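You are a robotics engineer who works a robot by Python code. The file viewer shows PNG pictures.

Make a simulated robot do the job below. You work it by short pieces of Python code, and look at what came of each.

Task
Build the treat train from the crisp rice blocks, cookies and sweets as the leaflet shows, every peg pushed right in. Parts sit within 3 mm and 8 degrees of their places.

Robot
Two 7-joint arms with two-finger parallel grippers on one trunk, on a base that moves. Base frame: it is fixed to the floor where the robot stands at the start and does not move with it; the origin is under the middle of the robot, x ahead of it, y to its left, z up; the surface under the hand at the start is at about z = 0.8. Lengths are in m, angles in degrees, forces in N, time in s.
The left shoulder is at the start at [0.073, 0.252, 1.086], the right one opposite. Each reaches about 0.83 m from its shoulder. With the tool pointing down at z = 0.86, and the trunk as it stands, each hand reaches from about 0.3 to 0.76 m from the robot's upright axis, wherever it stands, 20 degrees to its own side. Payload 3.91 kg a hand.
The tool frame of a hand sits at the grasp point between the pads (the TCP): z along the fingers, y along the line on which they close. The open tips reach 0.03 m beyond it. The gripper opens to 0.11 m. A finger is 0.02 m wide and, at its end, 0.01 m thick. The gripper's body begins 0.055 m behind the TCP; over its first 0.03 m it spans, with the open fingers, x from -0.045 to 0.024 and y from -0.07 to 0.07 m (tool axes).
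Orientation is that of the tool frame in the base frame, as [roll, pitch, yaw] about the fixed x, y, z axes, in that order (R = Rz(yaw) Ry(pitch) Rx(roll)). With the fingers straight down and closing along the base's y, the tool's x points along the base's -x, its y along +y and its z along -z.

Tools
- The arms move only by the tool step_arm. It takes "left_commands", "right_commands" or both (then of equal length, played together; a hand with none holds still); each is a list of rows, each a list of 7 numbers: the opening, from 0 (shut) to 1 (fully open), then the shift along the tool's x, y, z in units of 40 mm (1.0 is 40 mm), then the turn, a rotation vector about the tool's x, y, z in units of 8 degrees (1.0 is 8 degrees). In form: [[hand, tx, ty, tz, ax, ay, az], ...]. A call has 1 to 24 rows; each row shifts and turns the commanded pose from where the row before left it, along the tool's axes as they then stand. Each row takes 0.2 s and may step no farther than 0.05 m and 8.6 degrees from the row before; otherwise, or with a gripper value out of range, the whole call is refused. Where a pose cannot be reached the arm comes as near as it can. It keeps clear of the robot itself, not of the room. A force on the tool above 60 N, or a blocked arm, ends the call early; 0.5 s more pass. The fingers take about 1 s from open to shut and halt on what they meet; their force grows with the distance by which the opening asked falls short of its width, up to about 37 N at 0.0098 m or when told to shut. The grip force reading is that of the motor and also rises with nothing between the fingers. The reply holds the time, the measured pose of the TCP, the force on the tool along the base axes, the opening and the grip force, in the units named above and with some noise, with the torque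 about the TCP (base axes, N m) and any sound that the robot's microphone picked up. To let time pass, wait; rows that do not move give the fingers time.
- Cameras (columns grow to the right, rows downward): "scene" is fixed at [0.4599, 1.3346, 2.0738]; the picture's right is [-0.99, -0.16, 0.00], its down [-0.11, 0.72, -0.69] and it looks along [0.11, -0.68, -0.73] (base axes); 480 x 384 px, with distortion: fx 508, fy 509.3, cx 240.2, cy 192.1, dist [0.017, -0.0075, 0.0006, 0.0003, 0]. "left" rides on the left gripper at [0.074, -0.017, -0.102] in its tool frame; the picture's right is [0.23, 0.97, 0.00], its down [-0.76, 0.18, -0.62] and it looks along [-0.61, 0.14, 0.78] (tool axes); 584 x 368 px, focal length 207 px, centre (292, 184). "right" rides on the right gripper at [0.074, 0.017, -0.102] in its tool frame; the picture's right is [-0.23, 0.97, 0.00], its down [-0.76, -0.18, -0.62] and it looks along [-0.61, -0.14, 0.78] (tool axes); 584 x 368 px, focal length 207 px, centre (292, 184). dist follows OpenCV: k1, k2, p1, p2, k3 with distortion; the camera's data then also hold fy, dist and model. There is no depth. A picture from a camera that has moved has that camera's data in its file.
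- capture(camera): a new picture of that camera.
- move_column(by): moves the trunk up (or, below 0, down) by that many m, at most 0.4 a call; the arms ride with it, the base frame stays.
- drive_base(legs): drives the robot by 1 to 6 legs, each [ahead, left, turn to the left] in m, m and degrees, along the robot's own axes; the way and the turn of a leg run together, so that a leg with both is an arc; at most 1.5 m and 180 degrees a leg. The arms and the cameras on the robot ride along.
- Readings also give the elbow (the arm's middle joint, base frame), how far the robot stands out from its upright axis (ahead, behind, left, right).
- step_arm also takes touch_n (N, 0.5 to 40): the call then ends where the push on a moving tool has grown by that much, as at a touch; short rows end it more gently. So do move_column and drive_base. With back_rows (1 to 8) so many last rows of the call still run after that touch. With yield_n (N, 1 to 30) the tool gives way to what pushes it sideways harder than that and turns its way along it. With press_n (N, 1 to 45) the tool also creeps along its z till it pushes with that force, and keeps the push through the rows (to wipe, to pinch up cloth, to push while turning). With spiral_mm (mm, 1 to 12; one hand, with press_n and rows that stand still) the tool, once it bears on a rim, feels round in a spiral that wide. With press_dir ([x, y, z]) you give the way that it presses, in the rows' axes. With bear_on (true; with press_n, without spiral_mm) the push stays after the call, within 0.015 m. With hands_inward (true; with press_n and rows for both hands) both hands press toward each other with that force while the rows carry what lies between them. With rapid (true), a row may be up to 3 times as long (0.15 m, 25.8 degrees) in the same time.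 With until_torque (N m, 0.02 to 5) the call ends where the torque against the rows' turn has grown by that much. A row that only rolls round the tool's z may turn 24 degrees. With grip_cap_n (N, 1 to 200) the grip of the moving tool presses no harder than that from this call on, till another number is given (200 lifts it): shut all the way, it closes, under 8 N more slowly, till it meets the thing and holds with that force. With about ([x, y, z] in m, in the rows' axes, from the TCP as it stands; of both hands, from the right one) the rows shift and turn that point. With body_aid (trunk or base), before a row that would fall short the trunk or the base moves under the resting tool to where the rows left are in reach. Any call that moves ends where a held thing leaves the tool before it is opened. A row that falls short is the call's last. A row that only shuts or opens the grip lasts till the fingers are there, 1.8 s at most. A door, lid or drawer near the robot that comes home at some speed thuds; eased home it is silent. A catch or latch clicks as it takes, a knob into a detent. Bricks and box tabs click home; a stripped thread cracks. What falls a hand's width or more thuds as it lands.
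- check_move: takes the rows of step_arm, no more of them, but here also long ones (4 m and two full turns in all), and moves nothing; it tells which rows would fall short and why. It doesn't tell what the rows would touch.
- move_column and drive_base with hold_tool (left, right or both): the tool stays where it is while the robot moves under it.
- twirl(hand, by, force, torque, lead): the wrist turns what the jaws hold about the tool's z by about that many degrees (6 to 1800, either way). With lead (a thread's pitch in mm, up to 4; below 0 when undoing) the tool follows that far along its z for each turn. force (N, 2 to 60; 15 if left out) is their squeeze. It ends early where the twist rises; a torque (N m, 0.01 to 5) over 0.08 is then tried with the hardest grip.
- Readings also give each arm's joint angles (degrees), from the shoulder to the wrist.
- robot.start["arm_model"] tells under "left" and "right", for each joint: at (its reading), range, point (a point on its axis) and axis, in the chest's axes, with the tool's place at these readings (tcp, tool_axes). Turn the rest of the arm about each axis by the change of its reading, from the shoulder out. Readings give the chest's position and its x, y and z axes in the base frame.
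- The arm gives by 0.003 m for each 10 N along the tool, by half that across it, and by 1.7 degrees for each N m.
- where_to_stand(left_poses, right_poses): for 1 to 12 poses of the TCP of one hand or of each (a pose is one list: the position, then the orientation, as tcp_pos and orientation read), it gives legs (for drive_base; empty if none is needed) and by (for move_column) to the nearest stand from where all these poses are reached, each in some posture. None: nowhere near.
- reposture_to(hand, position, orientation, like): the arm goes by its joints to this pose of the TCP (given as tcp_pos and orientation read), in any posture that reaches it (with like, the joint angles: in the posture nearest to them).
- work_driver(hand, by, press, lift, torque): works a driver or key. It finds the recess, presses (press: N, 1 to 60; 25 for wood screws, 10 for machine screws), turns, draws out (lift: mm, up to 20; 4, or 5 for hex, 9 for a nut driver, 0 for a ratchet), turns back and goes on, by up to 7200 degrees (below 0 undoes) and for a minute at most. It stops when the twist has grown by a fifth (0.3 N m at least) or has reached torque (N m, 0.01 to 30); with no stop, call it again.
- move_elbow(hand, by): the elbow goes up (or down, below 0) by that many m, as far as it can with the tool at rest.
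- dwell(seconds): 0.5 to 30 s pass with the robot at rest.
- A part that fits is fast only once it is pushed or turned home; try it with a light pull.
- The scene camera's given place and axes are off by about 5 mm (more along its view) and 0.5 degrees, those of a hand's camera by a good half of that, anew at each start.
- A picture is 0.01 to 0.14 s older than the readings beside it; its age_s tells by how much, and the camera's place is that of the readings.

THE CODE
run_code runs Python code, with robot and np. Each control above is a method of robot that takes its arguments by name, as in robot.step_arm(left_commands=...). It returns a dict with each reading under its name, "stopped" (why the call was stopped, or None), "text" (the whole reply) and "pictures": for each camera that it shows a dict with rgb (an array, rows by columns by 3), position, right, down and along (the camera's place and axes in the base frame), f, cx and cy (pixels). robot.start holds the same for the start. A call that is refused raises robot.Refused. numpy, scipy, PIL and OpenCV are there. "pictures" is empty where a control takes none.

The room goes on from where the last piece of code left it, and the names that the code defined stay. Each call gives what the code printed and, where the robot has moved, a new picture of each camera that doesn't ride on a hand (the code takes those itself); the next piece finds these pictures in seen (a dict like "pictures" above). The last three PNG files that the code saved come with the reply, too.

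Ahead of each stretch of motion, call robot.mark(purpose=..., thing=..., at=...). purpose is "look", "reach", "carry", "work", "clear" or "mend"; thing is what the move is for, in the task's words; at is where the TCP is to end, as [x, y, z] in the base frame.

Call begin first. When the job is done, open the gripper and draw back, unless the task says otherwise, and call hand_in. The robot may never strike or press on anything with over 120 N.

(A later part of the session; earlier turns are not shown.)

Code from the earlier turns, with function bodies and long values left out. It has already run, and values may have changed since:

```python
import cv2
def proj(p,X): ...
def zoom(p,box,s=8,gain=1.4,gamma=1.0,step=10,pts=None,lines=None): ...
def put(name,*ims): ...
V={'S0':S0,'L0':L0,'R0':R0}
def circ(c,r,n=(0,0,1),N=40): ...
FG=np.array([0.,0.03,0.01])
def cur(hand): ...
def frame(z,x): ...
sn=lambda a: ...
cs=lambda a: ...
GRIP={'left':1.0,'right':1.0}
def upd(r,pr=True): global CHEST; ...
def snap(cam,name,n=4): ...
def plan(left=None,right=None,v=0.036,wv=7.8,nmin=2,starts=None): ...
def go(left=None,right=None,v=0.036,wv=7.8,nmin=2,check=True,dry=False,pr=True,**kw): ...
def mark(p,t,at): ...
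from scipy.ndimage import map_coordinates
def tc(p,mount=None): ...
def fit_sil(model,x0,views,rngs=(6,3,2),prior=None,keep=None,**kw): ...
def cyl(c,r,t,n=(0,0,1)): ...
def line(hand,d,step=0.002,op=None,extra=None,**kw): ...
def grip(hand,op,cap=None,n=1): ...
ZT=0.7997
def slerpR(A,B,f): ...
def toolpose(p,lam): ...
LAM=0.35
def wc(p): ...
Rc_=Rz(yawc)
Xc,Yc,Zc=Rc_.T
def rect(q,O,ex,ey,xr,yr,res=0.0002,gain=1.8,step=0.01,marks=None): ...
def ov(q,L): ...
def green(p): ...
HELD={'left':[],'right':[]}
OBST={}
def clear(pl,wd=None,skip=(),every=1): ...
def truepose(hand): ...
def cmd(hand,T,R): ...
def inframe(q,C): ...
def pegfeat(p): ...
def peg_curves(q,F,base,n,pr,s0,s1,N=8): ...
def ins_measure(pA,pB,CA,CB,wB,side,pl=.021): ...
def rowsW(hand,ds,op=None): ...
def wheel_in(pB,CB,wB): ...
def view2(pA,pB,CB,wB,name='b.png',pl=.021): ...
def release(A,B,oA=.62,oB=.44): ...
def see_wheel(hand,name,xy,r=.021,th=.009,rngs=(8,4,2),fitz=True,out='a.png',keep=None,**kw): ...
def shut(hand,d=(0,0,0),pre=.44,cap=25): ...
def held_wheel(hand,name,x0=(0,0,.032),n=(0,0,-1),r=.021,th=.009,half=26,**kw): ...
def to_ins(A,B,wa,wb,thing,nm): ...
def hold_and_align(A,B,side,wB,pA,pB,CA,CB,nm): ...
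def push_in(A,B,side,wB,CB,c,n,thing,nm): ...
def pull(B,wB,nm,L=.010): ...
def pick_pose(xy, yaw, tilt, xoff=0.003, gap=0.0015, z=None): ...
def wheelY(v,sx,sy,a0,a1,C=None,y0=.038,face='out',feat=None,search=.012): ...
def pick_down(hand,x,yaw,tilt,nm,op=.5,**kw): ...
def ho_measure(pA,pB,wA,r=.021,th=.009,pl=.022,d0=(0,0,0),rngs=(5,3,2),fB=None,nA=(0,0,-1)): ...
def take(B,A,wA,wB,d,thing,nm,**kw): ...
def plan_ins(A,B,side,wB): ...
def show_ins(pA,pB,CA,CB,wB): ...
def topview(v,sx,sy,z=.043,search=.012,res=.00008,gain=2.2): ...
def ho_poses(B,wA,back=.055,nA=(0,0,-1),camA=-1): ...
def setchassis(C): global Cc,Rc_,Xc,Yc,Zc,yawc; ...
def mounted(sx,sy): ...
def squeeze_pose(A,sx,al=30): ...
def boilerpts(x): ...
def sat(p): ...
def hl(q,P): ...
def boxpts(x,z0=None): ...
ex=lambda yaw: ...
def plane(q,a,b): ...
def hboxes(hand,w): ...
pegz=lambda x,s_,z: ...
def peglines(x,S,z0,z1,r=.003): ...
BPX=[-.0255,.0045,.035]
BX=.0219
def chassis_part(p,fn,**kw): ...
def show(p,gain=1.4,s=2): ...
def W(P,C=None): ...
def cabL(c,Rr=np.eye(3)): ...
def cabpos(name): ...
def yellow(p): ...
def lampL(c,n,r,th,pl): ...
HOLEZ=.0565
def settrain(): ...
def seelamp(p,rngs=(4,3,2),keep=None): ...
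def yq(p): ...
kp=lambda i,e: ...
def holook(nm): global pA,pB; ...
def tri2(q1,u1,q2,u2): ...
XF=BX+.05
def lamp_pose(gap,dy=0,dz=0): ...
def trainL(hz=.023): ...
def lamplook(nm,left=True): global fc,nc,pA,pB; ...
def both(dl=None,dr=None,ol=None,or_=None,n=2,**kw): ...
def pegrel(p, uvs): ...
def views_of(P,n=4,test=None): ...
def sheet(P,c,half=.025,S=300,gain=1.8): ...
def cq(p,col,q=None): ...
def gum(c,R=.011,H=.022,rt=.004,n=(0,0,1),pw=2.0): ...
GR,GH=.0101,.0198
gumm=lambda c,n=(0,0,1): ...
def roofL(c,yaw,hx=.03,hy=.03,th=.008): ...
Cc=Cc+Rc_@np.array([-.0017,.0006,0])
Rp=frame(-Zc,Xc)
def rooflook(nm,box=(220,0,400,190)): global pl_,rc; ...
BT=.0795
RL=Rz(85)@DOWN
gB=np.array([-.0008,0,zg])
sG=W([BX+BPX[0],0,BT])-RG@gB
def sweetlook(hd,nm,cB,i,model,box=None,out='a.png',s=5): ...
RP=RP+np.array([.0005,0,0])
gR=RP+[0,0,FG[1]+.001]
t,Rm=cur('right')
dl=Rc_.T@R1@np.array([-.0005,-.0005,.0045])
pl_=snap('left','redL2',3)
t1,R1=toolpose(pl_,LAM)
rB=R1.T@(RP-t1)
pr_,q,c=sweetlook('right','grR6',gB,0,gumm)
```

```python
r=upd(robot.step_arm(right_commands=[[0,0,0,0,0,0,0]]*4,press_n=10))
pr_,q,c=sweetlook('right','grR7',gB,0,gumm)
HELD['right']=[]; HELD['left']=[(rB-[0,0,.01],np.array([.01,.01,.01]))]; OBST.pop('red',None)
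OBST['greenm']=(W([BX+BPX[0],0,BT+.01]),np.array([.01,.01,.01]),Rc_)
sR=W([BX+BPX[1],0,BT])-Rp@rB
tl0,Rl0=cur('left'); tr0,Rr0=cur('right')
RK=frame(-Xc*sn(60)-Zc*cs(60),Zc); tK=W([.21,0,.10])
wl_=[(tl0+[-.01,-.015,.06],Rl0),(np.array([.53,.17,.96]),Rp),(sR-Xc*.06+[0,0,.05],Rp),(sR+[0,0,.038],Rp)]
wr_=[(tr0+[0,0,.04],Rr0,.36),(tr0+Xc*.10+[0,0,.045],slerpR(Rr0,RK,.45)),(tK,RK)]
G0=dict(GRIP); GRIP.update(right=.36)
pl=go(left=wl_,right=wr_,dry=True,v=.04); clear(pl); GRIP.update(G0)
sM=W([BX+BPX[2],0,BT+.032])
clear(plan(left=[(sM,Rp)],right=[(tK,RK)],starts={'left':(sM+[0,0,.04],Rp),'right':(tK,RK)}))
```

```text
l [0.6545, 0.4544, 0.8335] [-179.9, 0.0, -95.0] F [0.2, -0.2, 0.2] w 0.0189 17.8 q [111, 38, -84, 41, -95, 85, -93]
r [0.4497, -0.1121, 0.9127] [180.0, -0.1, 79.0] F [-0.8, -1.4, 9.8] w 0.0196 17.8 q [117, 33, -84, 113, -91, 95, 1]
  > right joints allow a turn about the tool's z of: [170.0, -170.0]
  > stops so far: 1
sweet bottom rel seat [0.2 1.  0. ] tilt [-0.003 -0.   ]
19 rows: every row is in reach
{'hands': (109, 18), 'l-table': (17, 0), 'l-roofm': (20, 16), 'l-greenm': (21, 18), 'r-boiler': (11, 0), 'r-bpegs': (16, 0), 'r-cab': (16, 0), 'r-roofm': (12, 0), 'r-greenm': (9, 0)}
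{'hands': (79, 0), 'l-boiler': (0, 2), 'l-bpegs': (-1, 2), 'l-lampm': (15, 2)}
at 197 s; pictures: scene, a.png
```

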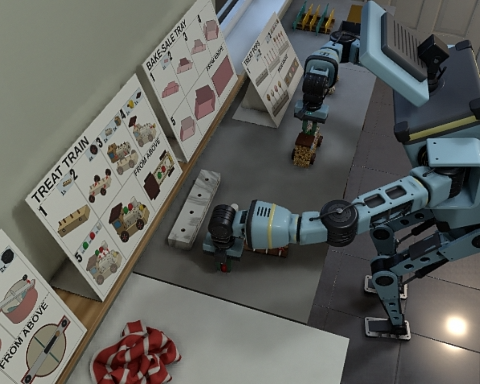

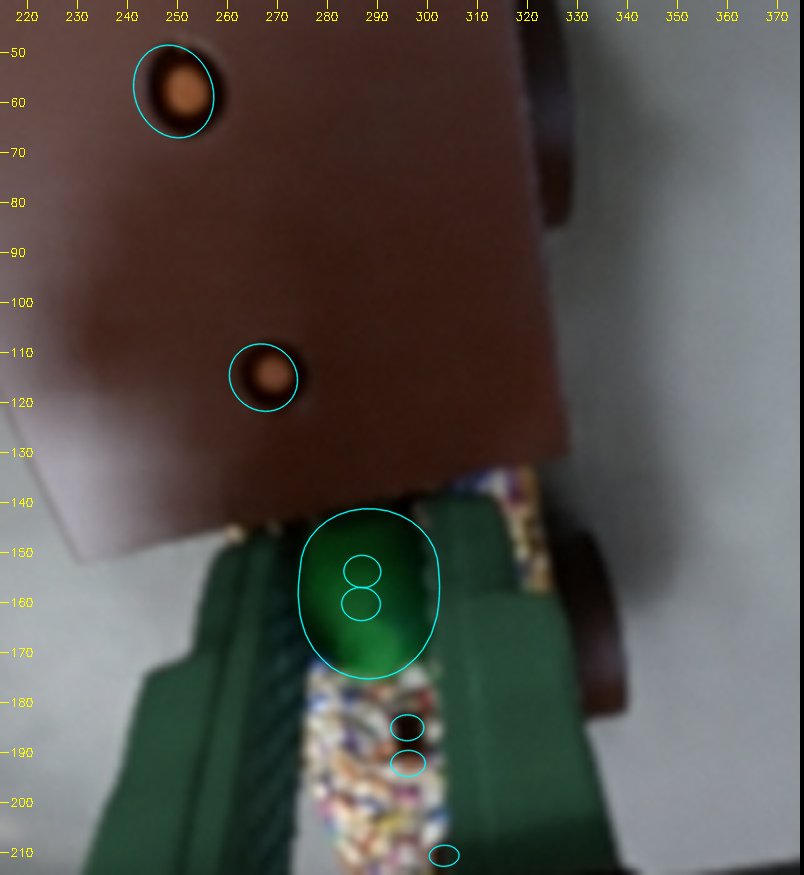

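```python
mark('clear','green gumdrop',tK)
r=grip('right',.36)
tr0,Rr0=cur('right'); wr_[0]=(tr0+[0,0,.04],Rr0,.36)
wl_[1]=(np.array([.53,.17,.97]),Rp); wl_[2]=(sR-Xc*.06+[0,0,.058],Rp)
mark('carry','red gumdrop',sR)
r=go(left=wl_,right=wr_,v=.04)
pl_,q,c=sweetlook('left','redL3',rB,1,gumm,box=(220,0,400,200))
pr_=snap('right','parkR0')
put('b.png',zoom(pr_,(215,0,345,140),7,1.5,lines=ov(inframe(wc(pr_),(Cc,Rc_)),[circ([XF+.002+a,0,HOLEZ],.0097,(1,0,0)) for a in(0,.0085)])))
```

```text
l [0.655, 0.4544, 0.8335] [-179.9, 0.0, -95.0] F [0.2, 0.1, -0.7] w 0.0189 18.0 q [112, 38, -84, 41, -95, 85, -93]
r [0.45, -0.1111, 0.9144] [180.0, -0.2, 79.0] F [0.0, -0.6, 0.3] w 0.0393 0.1 q [117, 33, -84, 113, -91, 95, 1]
  > right joints allow a turn about the tool's z of: [170.0, -170.0]
  > stops so far: 1
l [0.4427, -0.1407, 0.9488] [180.0, -0.1, -100.8] F [-0.1, -0.1, -1.0] w 0.0189 18.0 q [122, -10, -83, 76, -90, 96, -14]
r [0.4081, -0.3251, 0.8972] [179.8, -59.8, 79.3] F [-0.6, -0.2, -0.9] w 0.0393 0.1 q [84, 90, -72, 114, -33, 51, -87]
  > left joints allow a turn about the tool's z of: [150.0, -180.0]
  > right joints allow a turn about the tool's z of: [250.0, -80.0]
  > stops so far: 1
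sweet bottom rel seat [-2.5 -1.3 36.8] tilt [ 0.002 -0.   ]
at 203 s; pictures: scene, a.png, b.png
```

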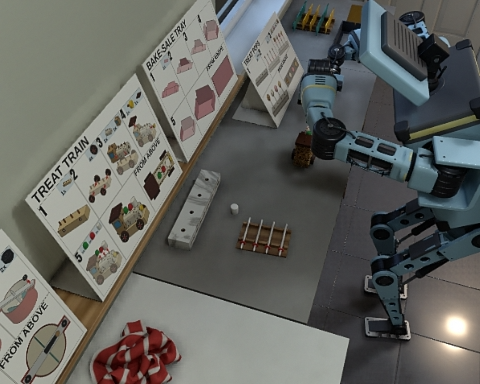

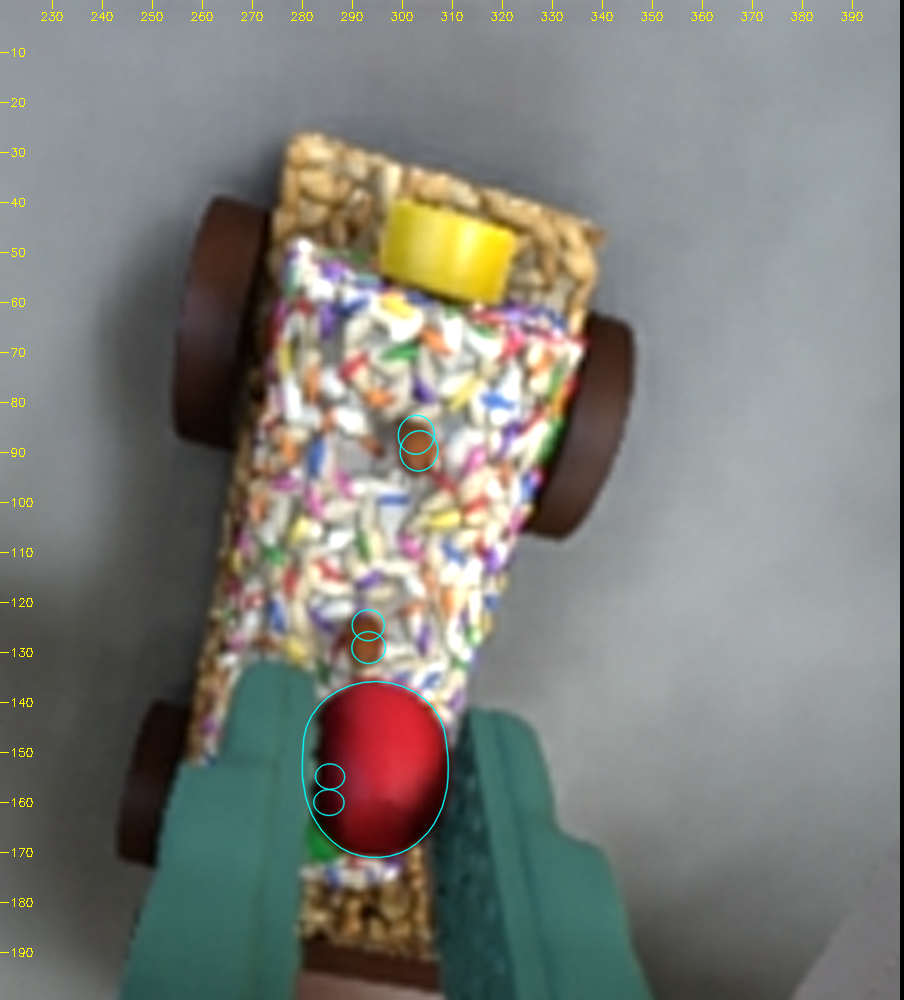

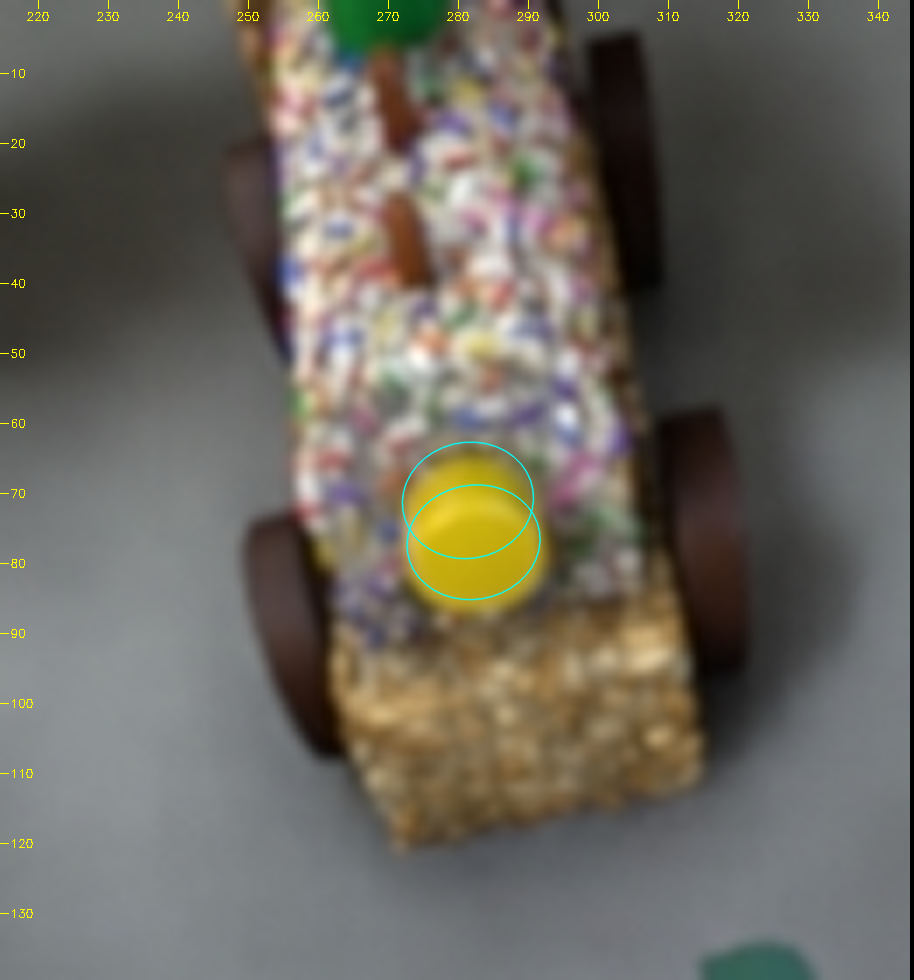

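```python
qL=inframe(wc(pl_),(Cc,Rc_)); qR=inframe(wc(pr_),(Cc,Rc_)); print(qL['position'],qR['position'])
def yq2(p,q):
    q=dict(q); f=p['flt']; s=(np.minimum(f[...,0],f[...,1]*1.15)-f[...,2]); q['flt']=np.repeat((1-np.clip((s-40)/110,0,1))[...,None]*200+20,3,-1); return q
x,E,m=fit_sil(lambda x:cyl([x[0],x[1],x[2]],x[3],.008,(1,0,0)),[XF+.002,0,HOLEZ,.0097],[yq2(pl_,qL),yq2(pr_,qR)],rngs=(3,2,2),sign=1); print((x-[XF,0,0,0])*1000,m)
LL=[circ([x[0]+a,x[1],x[2]],x[3],(1,0,0)) for a in(0,.008)]
put('a.png',zoom(pl_,(280,25,340,100),12,1.3,lines=ov(qL,LL),pts=E[0]),zoom(pr_,(262,20,302,95),12,1.5,lines=ov(qR,LL+[np.array([[BX+b,0,BT],[BX+b,0,.091]]) for b in BPX]),pts=E[1]))
for uL,uR in(((303,90.2),(271.9,27.6)),):
    print('front peg tip',tri2(qL,uL,qR,uR))
put('b.png',rect(qL,np.array([0,0,.064]),np.array([0,-1.,0]),np.array([1.,0,0]),(-.025,.025),(.055,.095),.00007,gain=1.3,step=.005))
```

```text
[0.0934 0.0174 0.2459] [0.2621 0.0198 0.2094]
[ 1.9952 -0.266  53.9076  9.675 ] 0.280025544122412
front peg tip (array([0.0567, 0.0005, 0.0891]), np.float64(0.00033023727618852733))
at 203 s; pictures: a.png, b.png
```

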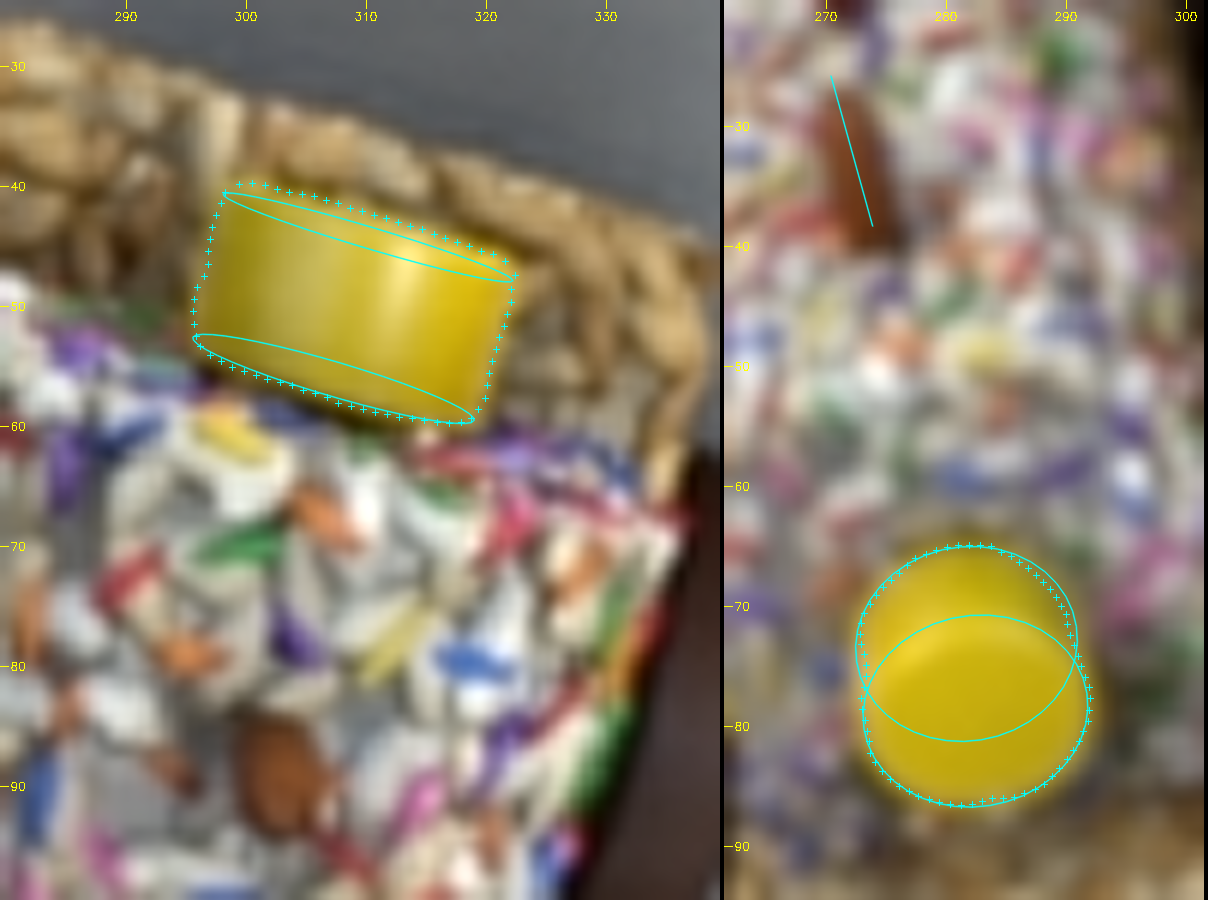

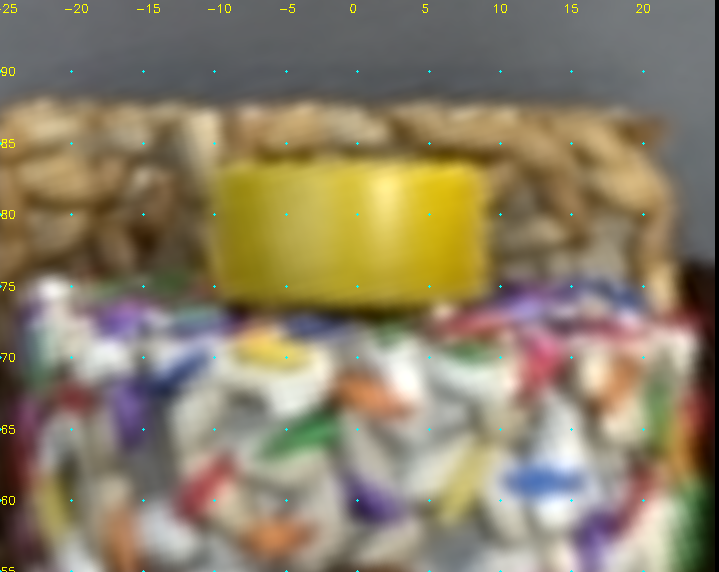

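```python
t,Rm=cur('left'); r=go(left=[(t+Rc_@np.array([.0024,.0014,-.021]),Rm)],v=.012)
pl_,q,c=sweetlook('left','redL4',rB,1,gumm,box=(240,30,370,190),s=6)
```

```text
l [0.445, -0.1449, 0.9289] [180.0, -0.1, -100.8] F [-0.1, 0.2, 0.8] w 0.0189 18.1 q [120, -11, -85, 75, -92, 95, -15]
r [0.408, -0.3255, 0.8972] [179.8, -59.8, 79.3] F [0.3, -1.2, 0.1] w 0.0393 0.0 q [84, 90, -72, 114, -34, 51, -87]
  > left joints allow a turn about the tool's z of: [150.0, -190.0]
  > stops so far: 1
sweet bottom rel seat [ 1.   2.2 17. ] tilt [ 0.002 -0.   ]
at 204 s; pictures: scene, a.png
```

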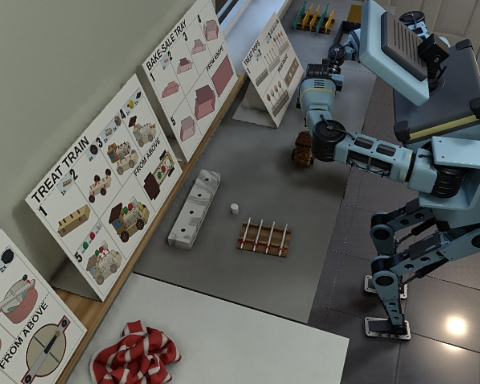

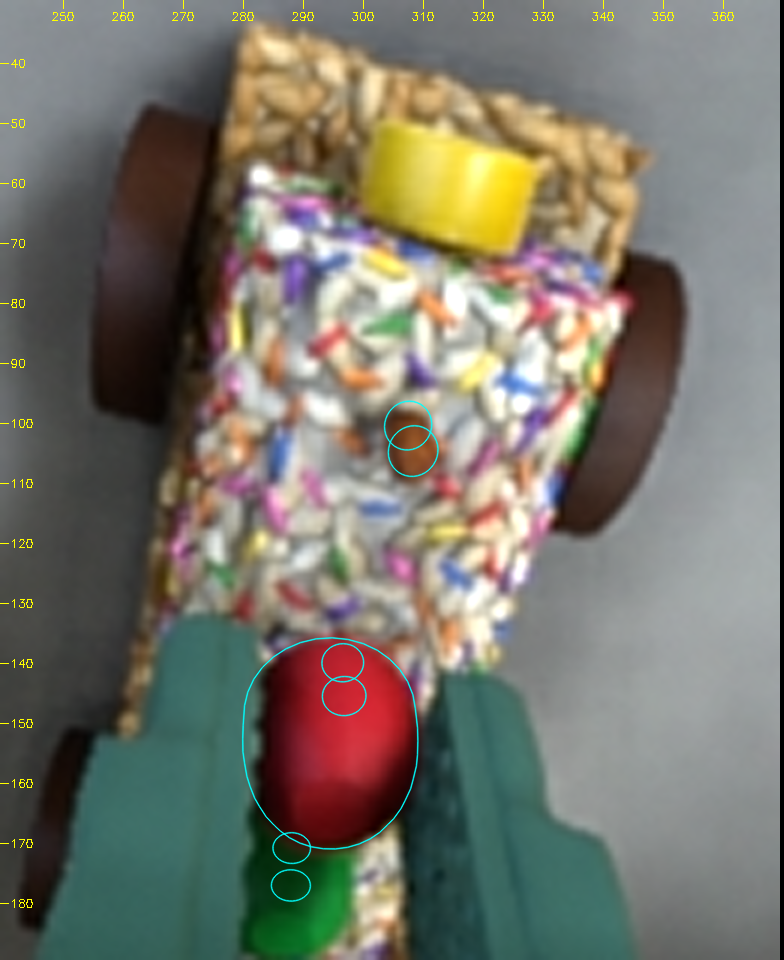

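```python
r=both(dl=(-.0009,-.0017,-.003),n=2)
pl_,q,c=sweetlook('left','redL5',rB,1,gumm,box=(240,30,370,190),s=6)
```

```text
l [0.4437, -0.1439, 0.9265] [180.0, -0.1, -100.8] F [0.5, -0.3, 0.4] w 0.0189 17.8 q [120, -11, -85, 75, -92, 94, -14]
r [0.408, -0.3255, 0.8971] [179.8, -59.8, 79.3] F [-0.9, -0.2, -0.6] w 0.0393 0.2 q [84, 90, -72, 114, -34, 51, -87]
  > left joints allow a turn about the tool's z of: [150.0, -190.0]
  > stops so far: 1
sweet bottom rel seat [ 0.6  0.2 14.1] tilt [ 0.002 -0.   ]
at 205 s; pictures: scene, a.png
```

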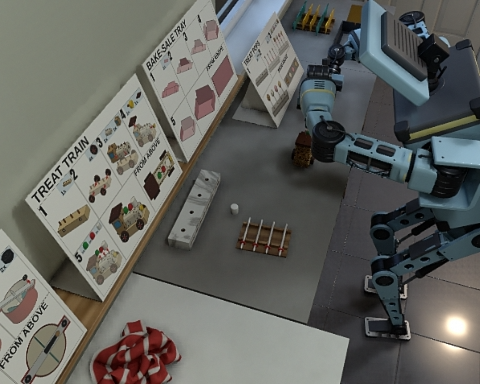

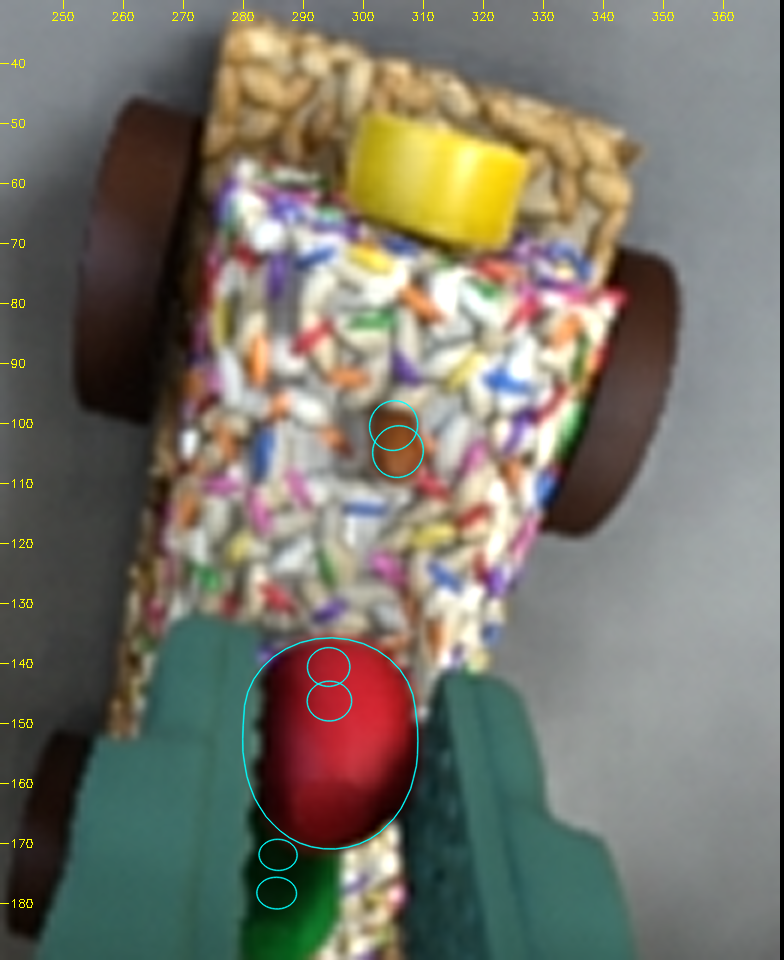

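```python
mark('work','red gumdrop',sR)
r=line('left',[0,0,-.018],step=.0025,touch_n=5)
pl_,q,c=sweetlook('left','redL6',rB,1,gumm,box=(240,30,370,190),s=6)
if c[2]-BT<.003:
    r=upd(robot.step_arm(left_commands=[[0,0,0,0,0,0,0]]*4,press_n=10))
    pl_,q,c=sweetlook('left','redL7',rB,1,gumm,box=(240,30,370,190),s=6)
pr_=snap('right','parkR1'); put('b.png',zoom(pr_,(235,0,325,100),9,1.5))
# marshmallow shape from the stored views
put('c.png',sheet(np.array([.662,.222,ZT+.014]),views_of(np.array([.662,.222,ZT+.014]),3),gain=1.5))
```

```text
STOPPED stopped in row 4 (left hand): the force on the tool changed by as much as was asked; the commanded pose now lies on the row's line, as far along as the tool got
l [0.4432, -0.1447, 0.9231] [180.0, -0.1, -100.8] F [-0.4, 0.6, 0.5] w 0.0189 18.0 q [119, -11, -85, 76, -92, 94, -15]
r [0.4079, -0.3254, 0.8971] [179.8, -59.8, 79.3] F [0.1, 0.1, 0.1] w 0.0393 0.1 q [84, 90, -72, 114, -34, 51, -87]
  > left joints allow a turn about the tool's z of: [150.0, -190.0]
  > stops so far: 1
  > stopped in row 4 (left hand): the force on the tool changed by as much as was asked; the commanded pose now lies on the row's line, as far along as the tool got
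sweet bottom rel seat [ 1.1  0.3 11.1] tilt [0.002 0.   ]
at 206 s; pictures: scene, a.png, b.png, c.png
```

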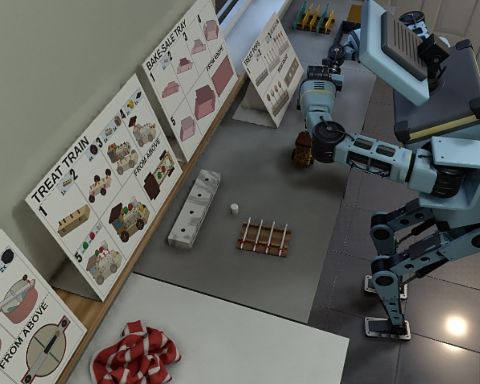

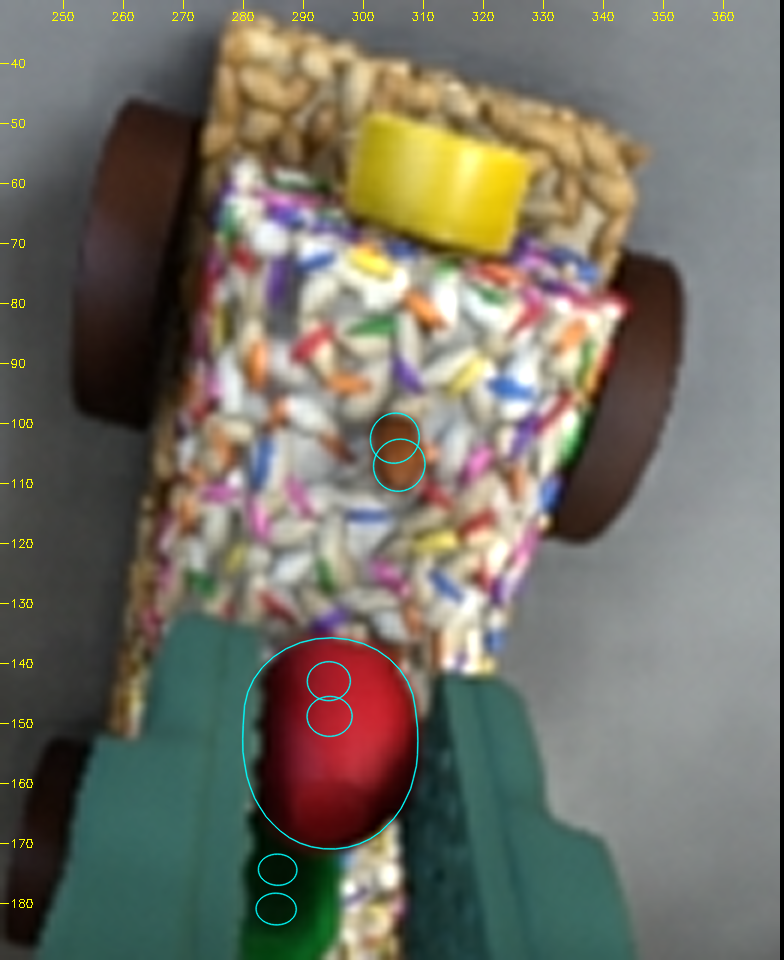

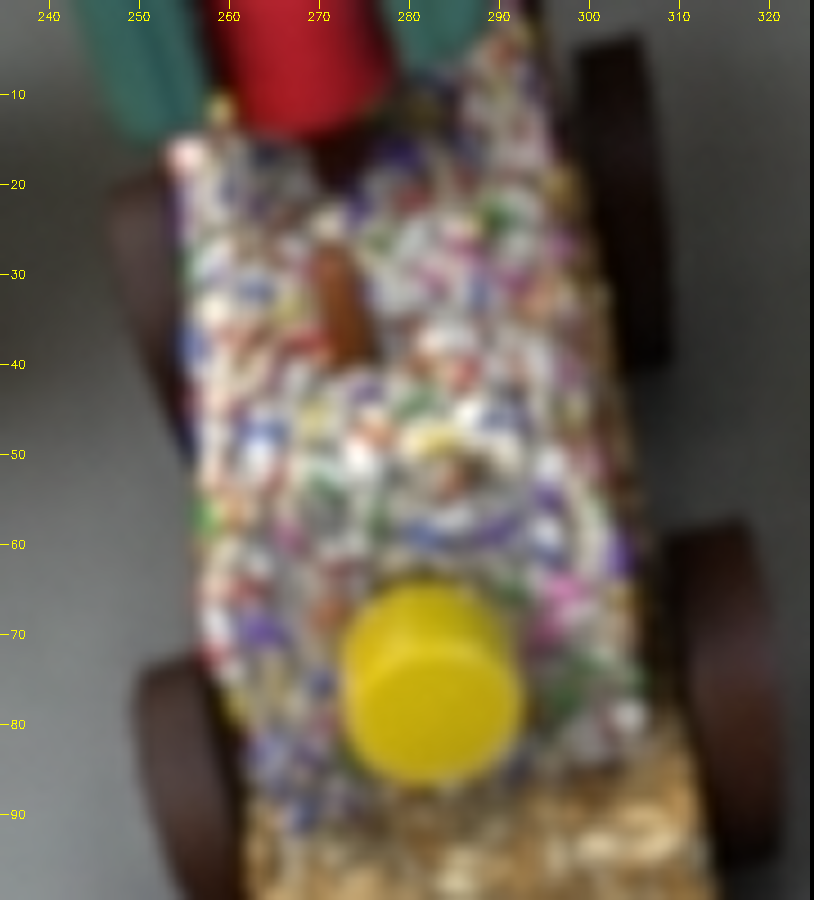

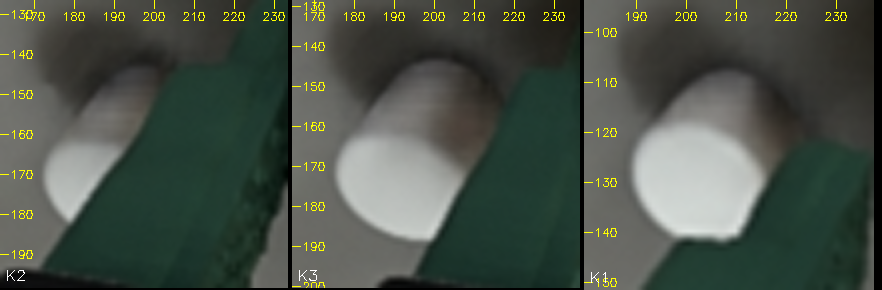

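```python
pl_=snap('left','redL8',6); pr_=snap('right','parkR2',6)
qL=inframe(wc(pl_),(Cc,Rc_)); qR=inframe(wc(pr_),(Cc,Rc_))
t,Rm=toolpose(pl_,LAM); c=Rc_.T@(t+Rm@rB-Cc); print(c-[BX+BPX[1],0,BT])
PL=[circ([BX+x,0,z],.0027) for x in BPX[1:] for z in(.0875,BT)]
put('a.png',zoom(pr_,(245,0,300,48),18,1.6,lines=ov(qR,PL+[circ(c,GR)])+hl(qR,gumm(c))))
put('b.png',zoom(pl_,(270,92,325,180),11,1.6,lines=hl(qL,gumm(c))+ov(qL,PL+[circ(c+[0,0,GH],.0042)])),zoom(pl_,(270,125,325,180),11,2.2))
print(r['text'][:1500])
```

```text
[0.0011 0.0003 0.0111]
clock: 205.7
left_tcp_pos: [0.4432, -0.1447, 0.9231]
left_orientation: [180.0, -0.1, -100.8]
left_ft_force: [-0.4, 0.6, 0.5]
left_torque: [0.0, -0.04, -0.02]
left_gripper_width: 0.0189
left_finger_force: 18.0
left_joint angles: [119.4, -10.8, -85.4, 75.5, -91.9, 94.2, -14.6]
left_elbow: [0.394, 0.1586, 1.0928]
right_tcp_pos: [0.4079, -0.3254, 0.8971]
right_orientation: [179.8, -59.8, 79.3]
right_ft_force: [0.1, 0.1, 0.1]
right_torque: [-0.05, 0.0, -0.02]
right_gripper_width: 0.0393
right_finger_force: 0.1
right_joint angles: [83.6, 90.1, -71.6, 114.4, -33.5, 50.7, -87.3]
right_elbow: [0.1017, -0.5829, 1.0827]
left joints allow a turn about the tool's z of: [150.0, -190.0]
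trunk travel left (down, up): [-0.358, 0.157]
robot x, y, heading: [-0.0009, 0.001, -0.2]
stands out: [0.503, 0.304, 0.316, 0.648]
chest position: [0.0539, -0.0009, 1.1032]
chest axes: [[0.8639, 0.0, -0.5037], [0.0, 1.0, 0.0], [0.5037, 0.0, 0.8639]]
stops so far: 1
stopped in row 4 (left hand): the force on the tool changed by as much as was asked; the commanded pose now lies on the row's line, as far along as the tool got
at 206 s; pictures: a.png, b.png
```

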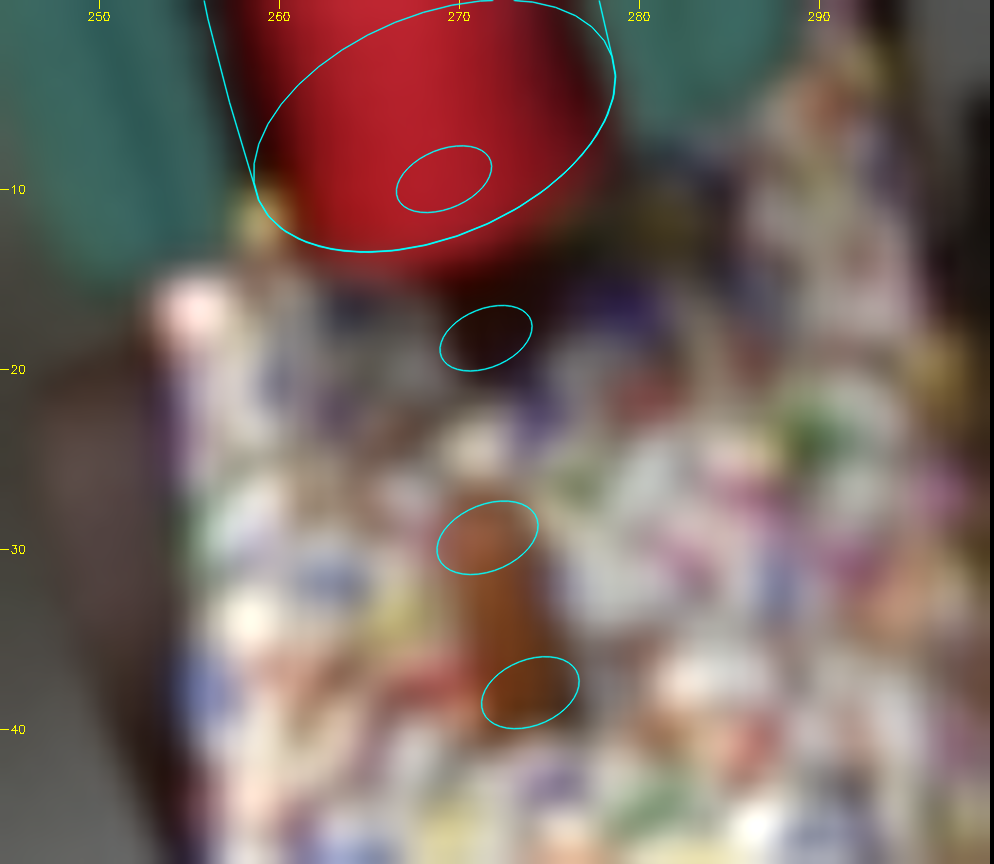

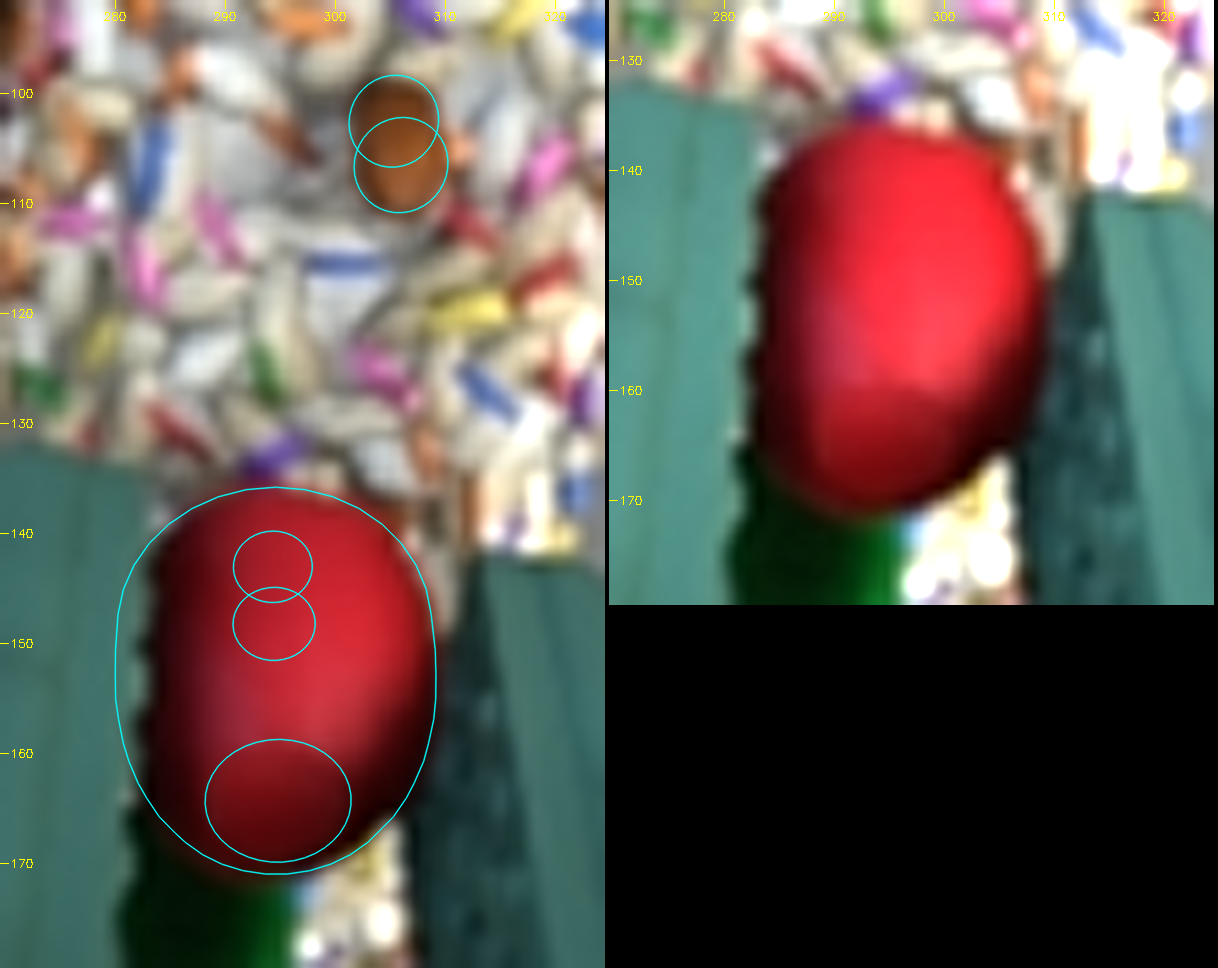

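```python
mark('mend','red gumdrop',sR)
r=both(dl=(-.0013,0,.0004),n=1)
pl_,q,c=sweetlook('left','redL9',rB,1,gumm,box=(270,85,330,185),s=9)
pr_=snap('right','parkR3',4); qR=inframe(wc(pr_),(Cc,Rc_))
put('b.png',zoom(pr_,(245,0,300,48),18,1.6,lines=ov(qR,PL+[circ(c,GR)])))
```

```text
l [0.4436, -0.1443, 0.9228] [180.0, -0.1, -100.8] F [-0.2, 0.7, -1.3] w 0.0189 18.7 q [119, -10, -85, 76, -92, 94, -14]
r [0.408, -0.3254, 0.8972] [179.8, -59.8, 79.3] F [-0.2, 0.0, -1.0] w 0.0393 0.0 q [84, 90, -72, 114, -34, 51, -87]
  > left joints allow a turn about the tool's z of: [150.0, -190.0]
  > stops so far: 1
sweet bottom rel seat [ 0.3  0.6 10.6] tilt [ 0.002 -0.   ]
at 206 s; pictures: scene, a.png, b.png
```

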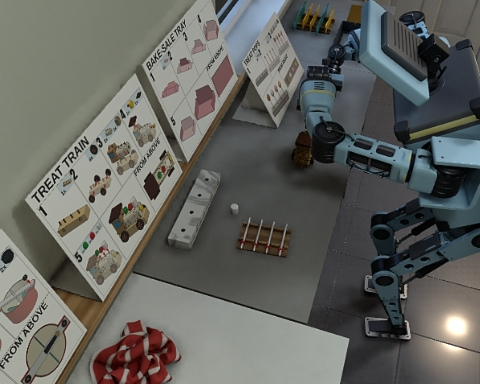

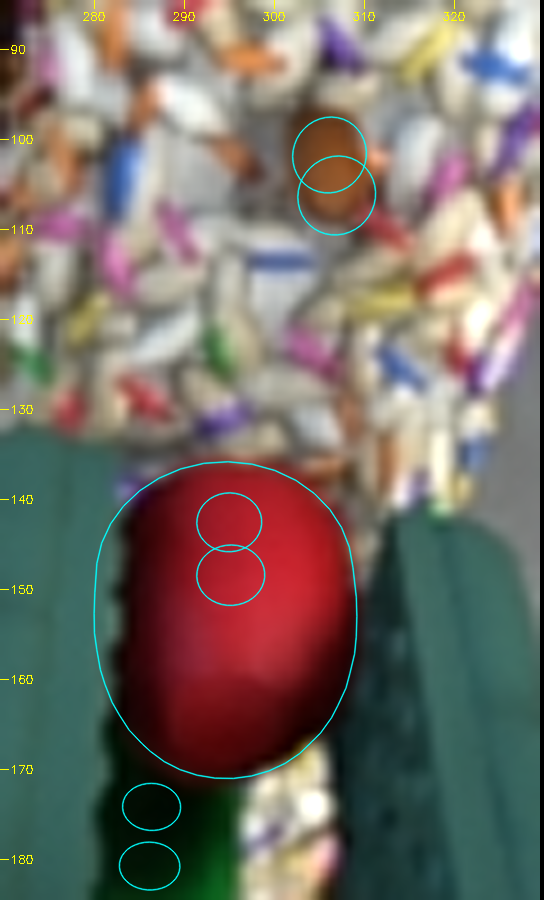

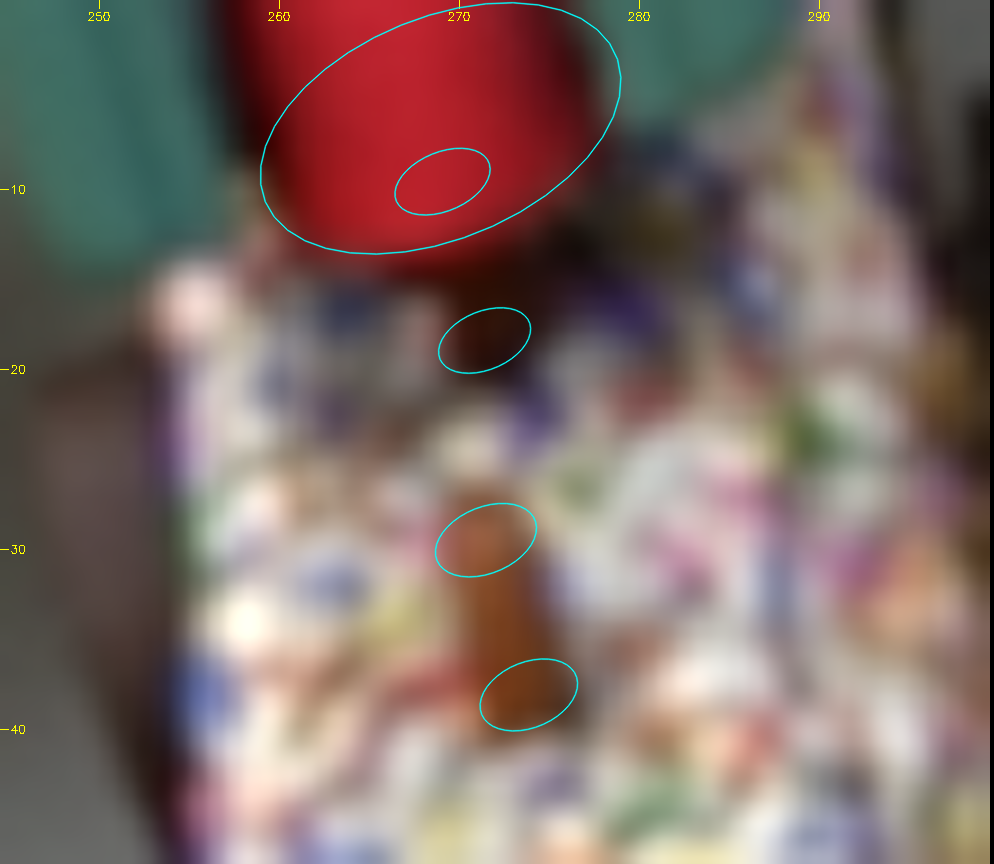

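```python
mark('work','red gumdrop',sR)
r=line('left',-Xc*.0003+[0,0,-.014],step=.002,touch_n=5)
pl_,q,c=sweetlook('left','redL10',rB,1,gumm,box=(270,85,330,185),s=9)
pr_=snap('right','parkR4',4); qR=inframe(wc(pr_),(Cc,Rc_))
put('b.png',zoom(pr_,(245,0,300,48),18,1.6,lines=ov(qR,PL+[circ(c,GR)])))
```

```text
l [0.4428, -0.1434, 0.9127] [-179.9, -0.1, -100.8] F [-0.9, 0.5, 4.4] w 0.0189 17.6 q [118, -11, -86, 76, -93, 93, -15]
r [0.4078, -0.3253, 0.8973] [179.8, -59.8, 79.3] F [0.5, -0.1, -0.7] w 0.0393 0.1 q [84, 90, -72, 114, -34, 51, -87]
  > left joints allow a turn about the tool's z of: [150.0, -190.0]
  > stops so far: 1
sweet bottom rel seat [ 0.4 -0.2  0.1] tilt [0.002 0.001]
at 208 s; pictures: scene, a.png, b.png
```

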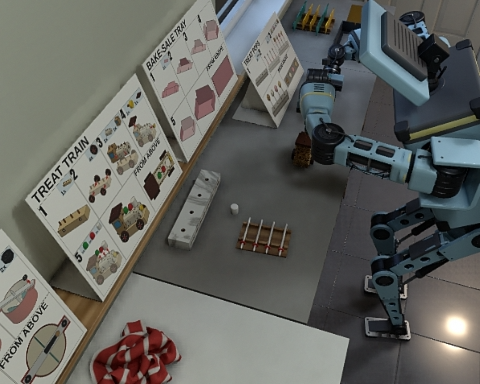

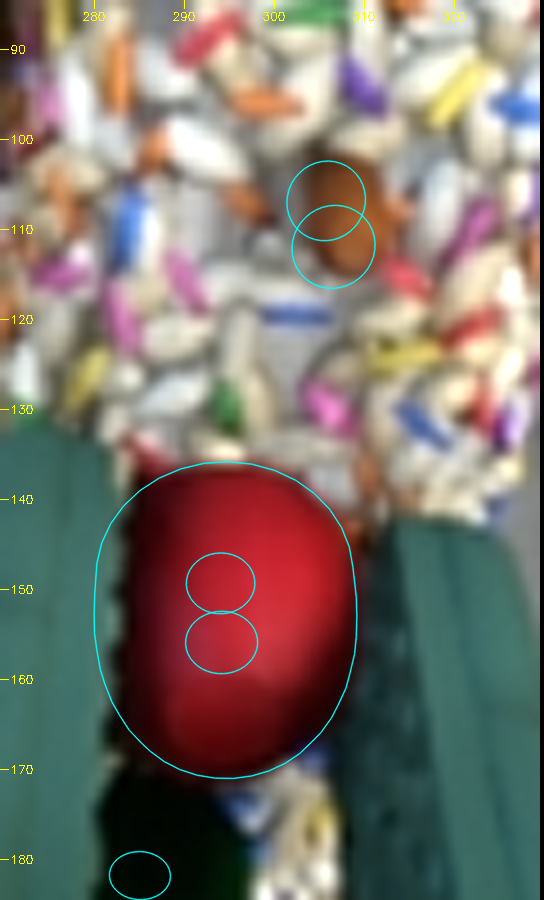

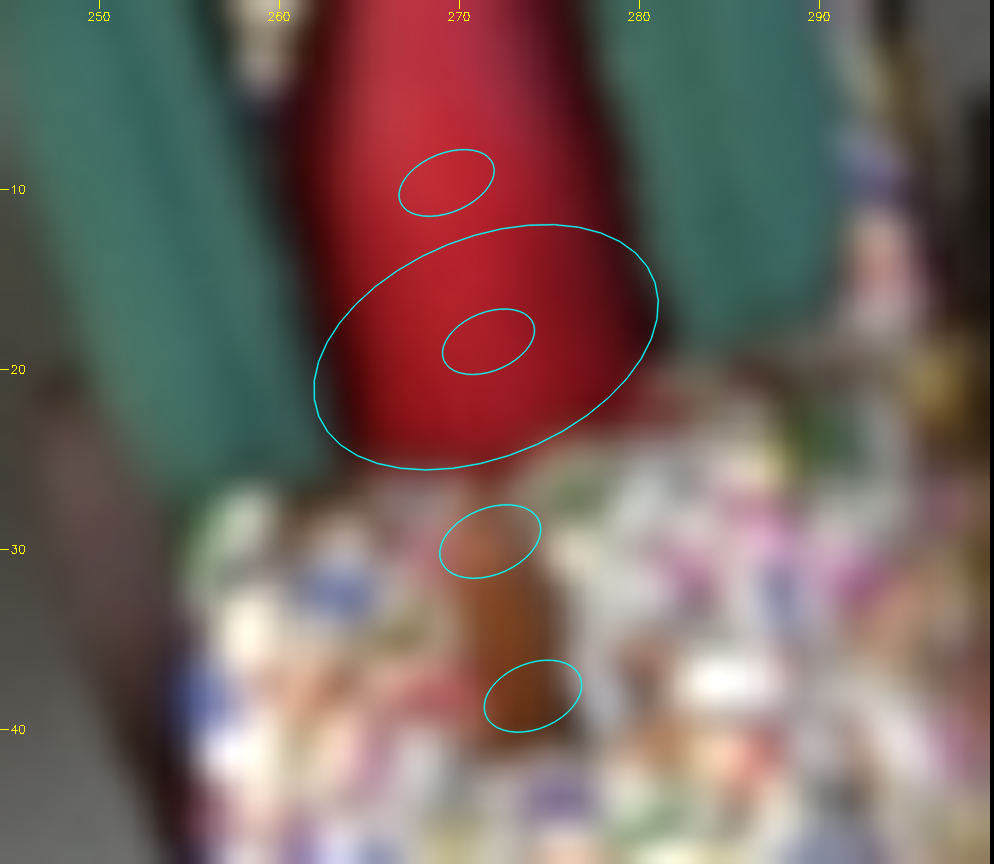

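```python
r=upd(robot.step_arm(left_commands=[[0,0,0,0,0,0,0]]*4,press_n=10))
pl_,q,c=sweetlook('left','redL11',rB,1,gumm,box=(270,85,330,185),s=9)
HELD['left']=[]; OBST['redm']=(W([BX+BPX[1],0,BT+.01]),np.array([.01,.01,.01]),Rc_)
def notgreen(p,e):
    g=green(p)['feat'][...,0]; g=cv2.dilate(g.astype(np.float32),np.ones((5,5))); return map_coordinates(g,[e[:,1],e[:,0]],order=1)<.3
vs=['K1','K3']; x,E,m=fit_sil(lambda x:cyl([x[0],x[1],ZT],x[2],x[3]),[.662,.222,.012,.027],[wc(V[k]) for k in vs],rngs=(5,3,2),sign=-1,keep=lambda i,e:notgreen(V[vs[i]],e)); print(x,m); MX=x
ims=[]
for k,e in zip(vs,E):
    qq=wc(V[k]); u,v=proj(qq,[x[0],x[1],ZT+.014])[0].astype(int); ims.append(zoom(V[k],(u-30,v-30,u+30,v+30),9,1.6,pts=e,lines=ov(qq,[circ([x[0],x[1],ZT+z],x[2]) for z in(0,x[3])])))
put('b.png',*ims)
MP=np.array([x[0],x[1],ZT]); gM=MP+[0,0,FG[1]+.004]
tl0,Rl0=cur('left')
wl_=[(tl0+[0,0,.045],Rl0,.36),(np.array([.52,.02,.955]),Rl0,.38),(gM+[-.05,-.04,.065],RL,.42),(gM+[0,0,.036],RL,.42)]
G0=dict(GRIP); GRIP.update(left=.36)
pl=go(left=wl_,dry=True,v=.036); clear(pl); GRIP.update(G0)
```

```text
l [0.4427, -0.1435, 0.9126] [-179.8, -0.2, -100.8] F [-0.1, 1.3, 8.2] w 0.0189 18.3 q [118, -11, -86, 76, -93, 93, -15]
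r [0.4081, -0.3245, 0.8976] [179.8, -59.8, 79.3] F [0.1, -0.4, 0.4] w 0.0393 0.1 q [84, 90, -72, 114, -34, 51, -87]
  > left joints allow a turn about the tool's z of: [150.0, -190.0]
  > stops so far: 1
sweet bottom rel seat [ 0.5 -0.2 -0.1] tilt [0.003 0.003]
[0.6648 0.2241 0.0131 0.0259] 0.2993595721868323
16 rows: every row is in reach
{'hands': (110, 0), 'l-marsh': (11, 15), 'l-tray': (18, 15), 'l-shelf': (11, 15), 'l-boiler': (17, 0), 'l-bpegs': (17, 0), 'l-roofm': (18, 4), 'l-greenm': (15, 0), 'l-redm': (10, 0)}
at 209 s; pictures: scene, a.png, b.png
```

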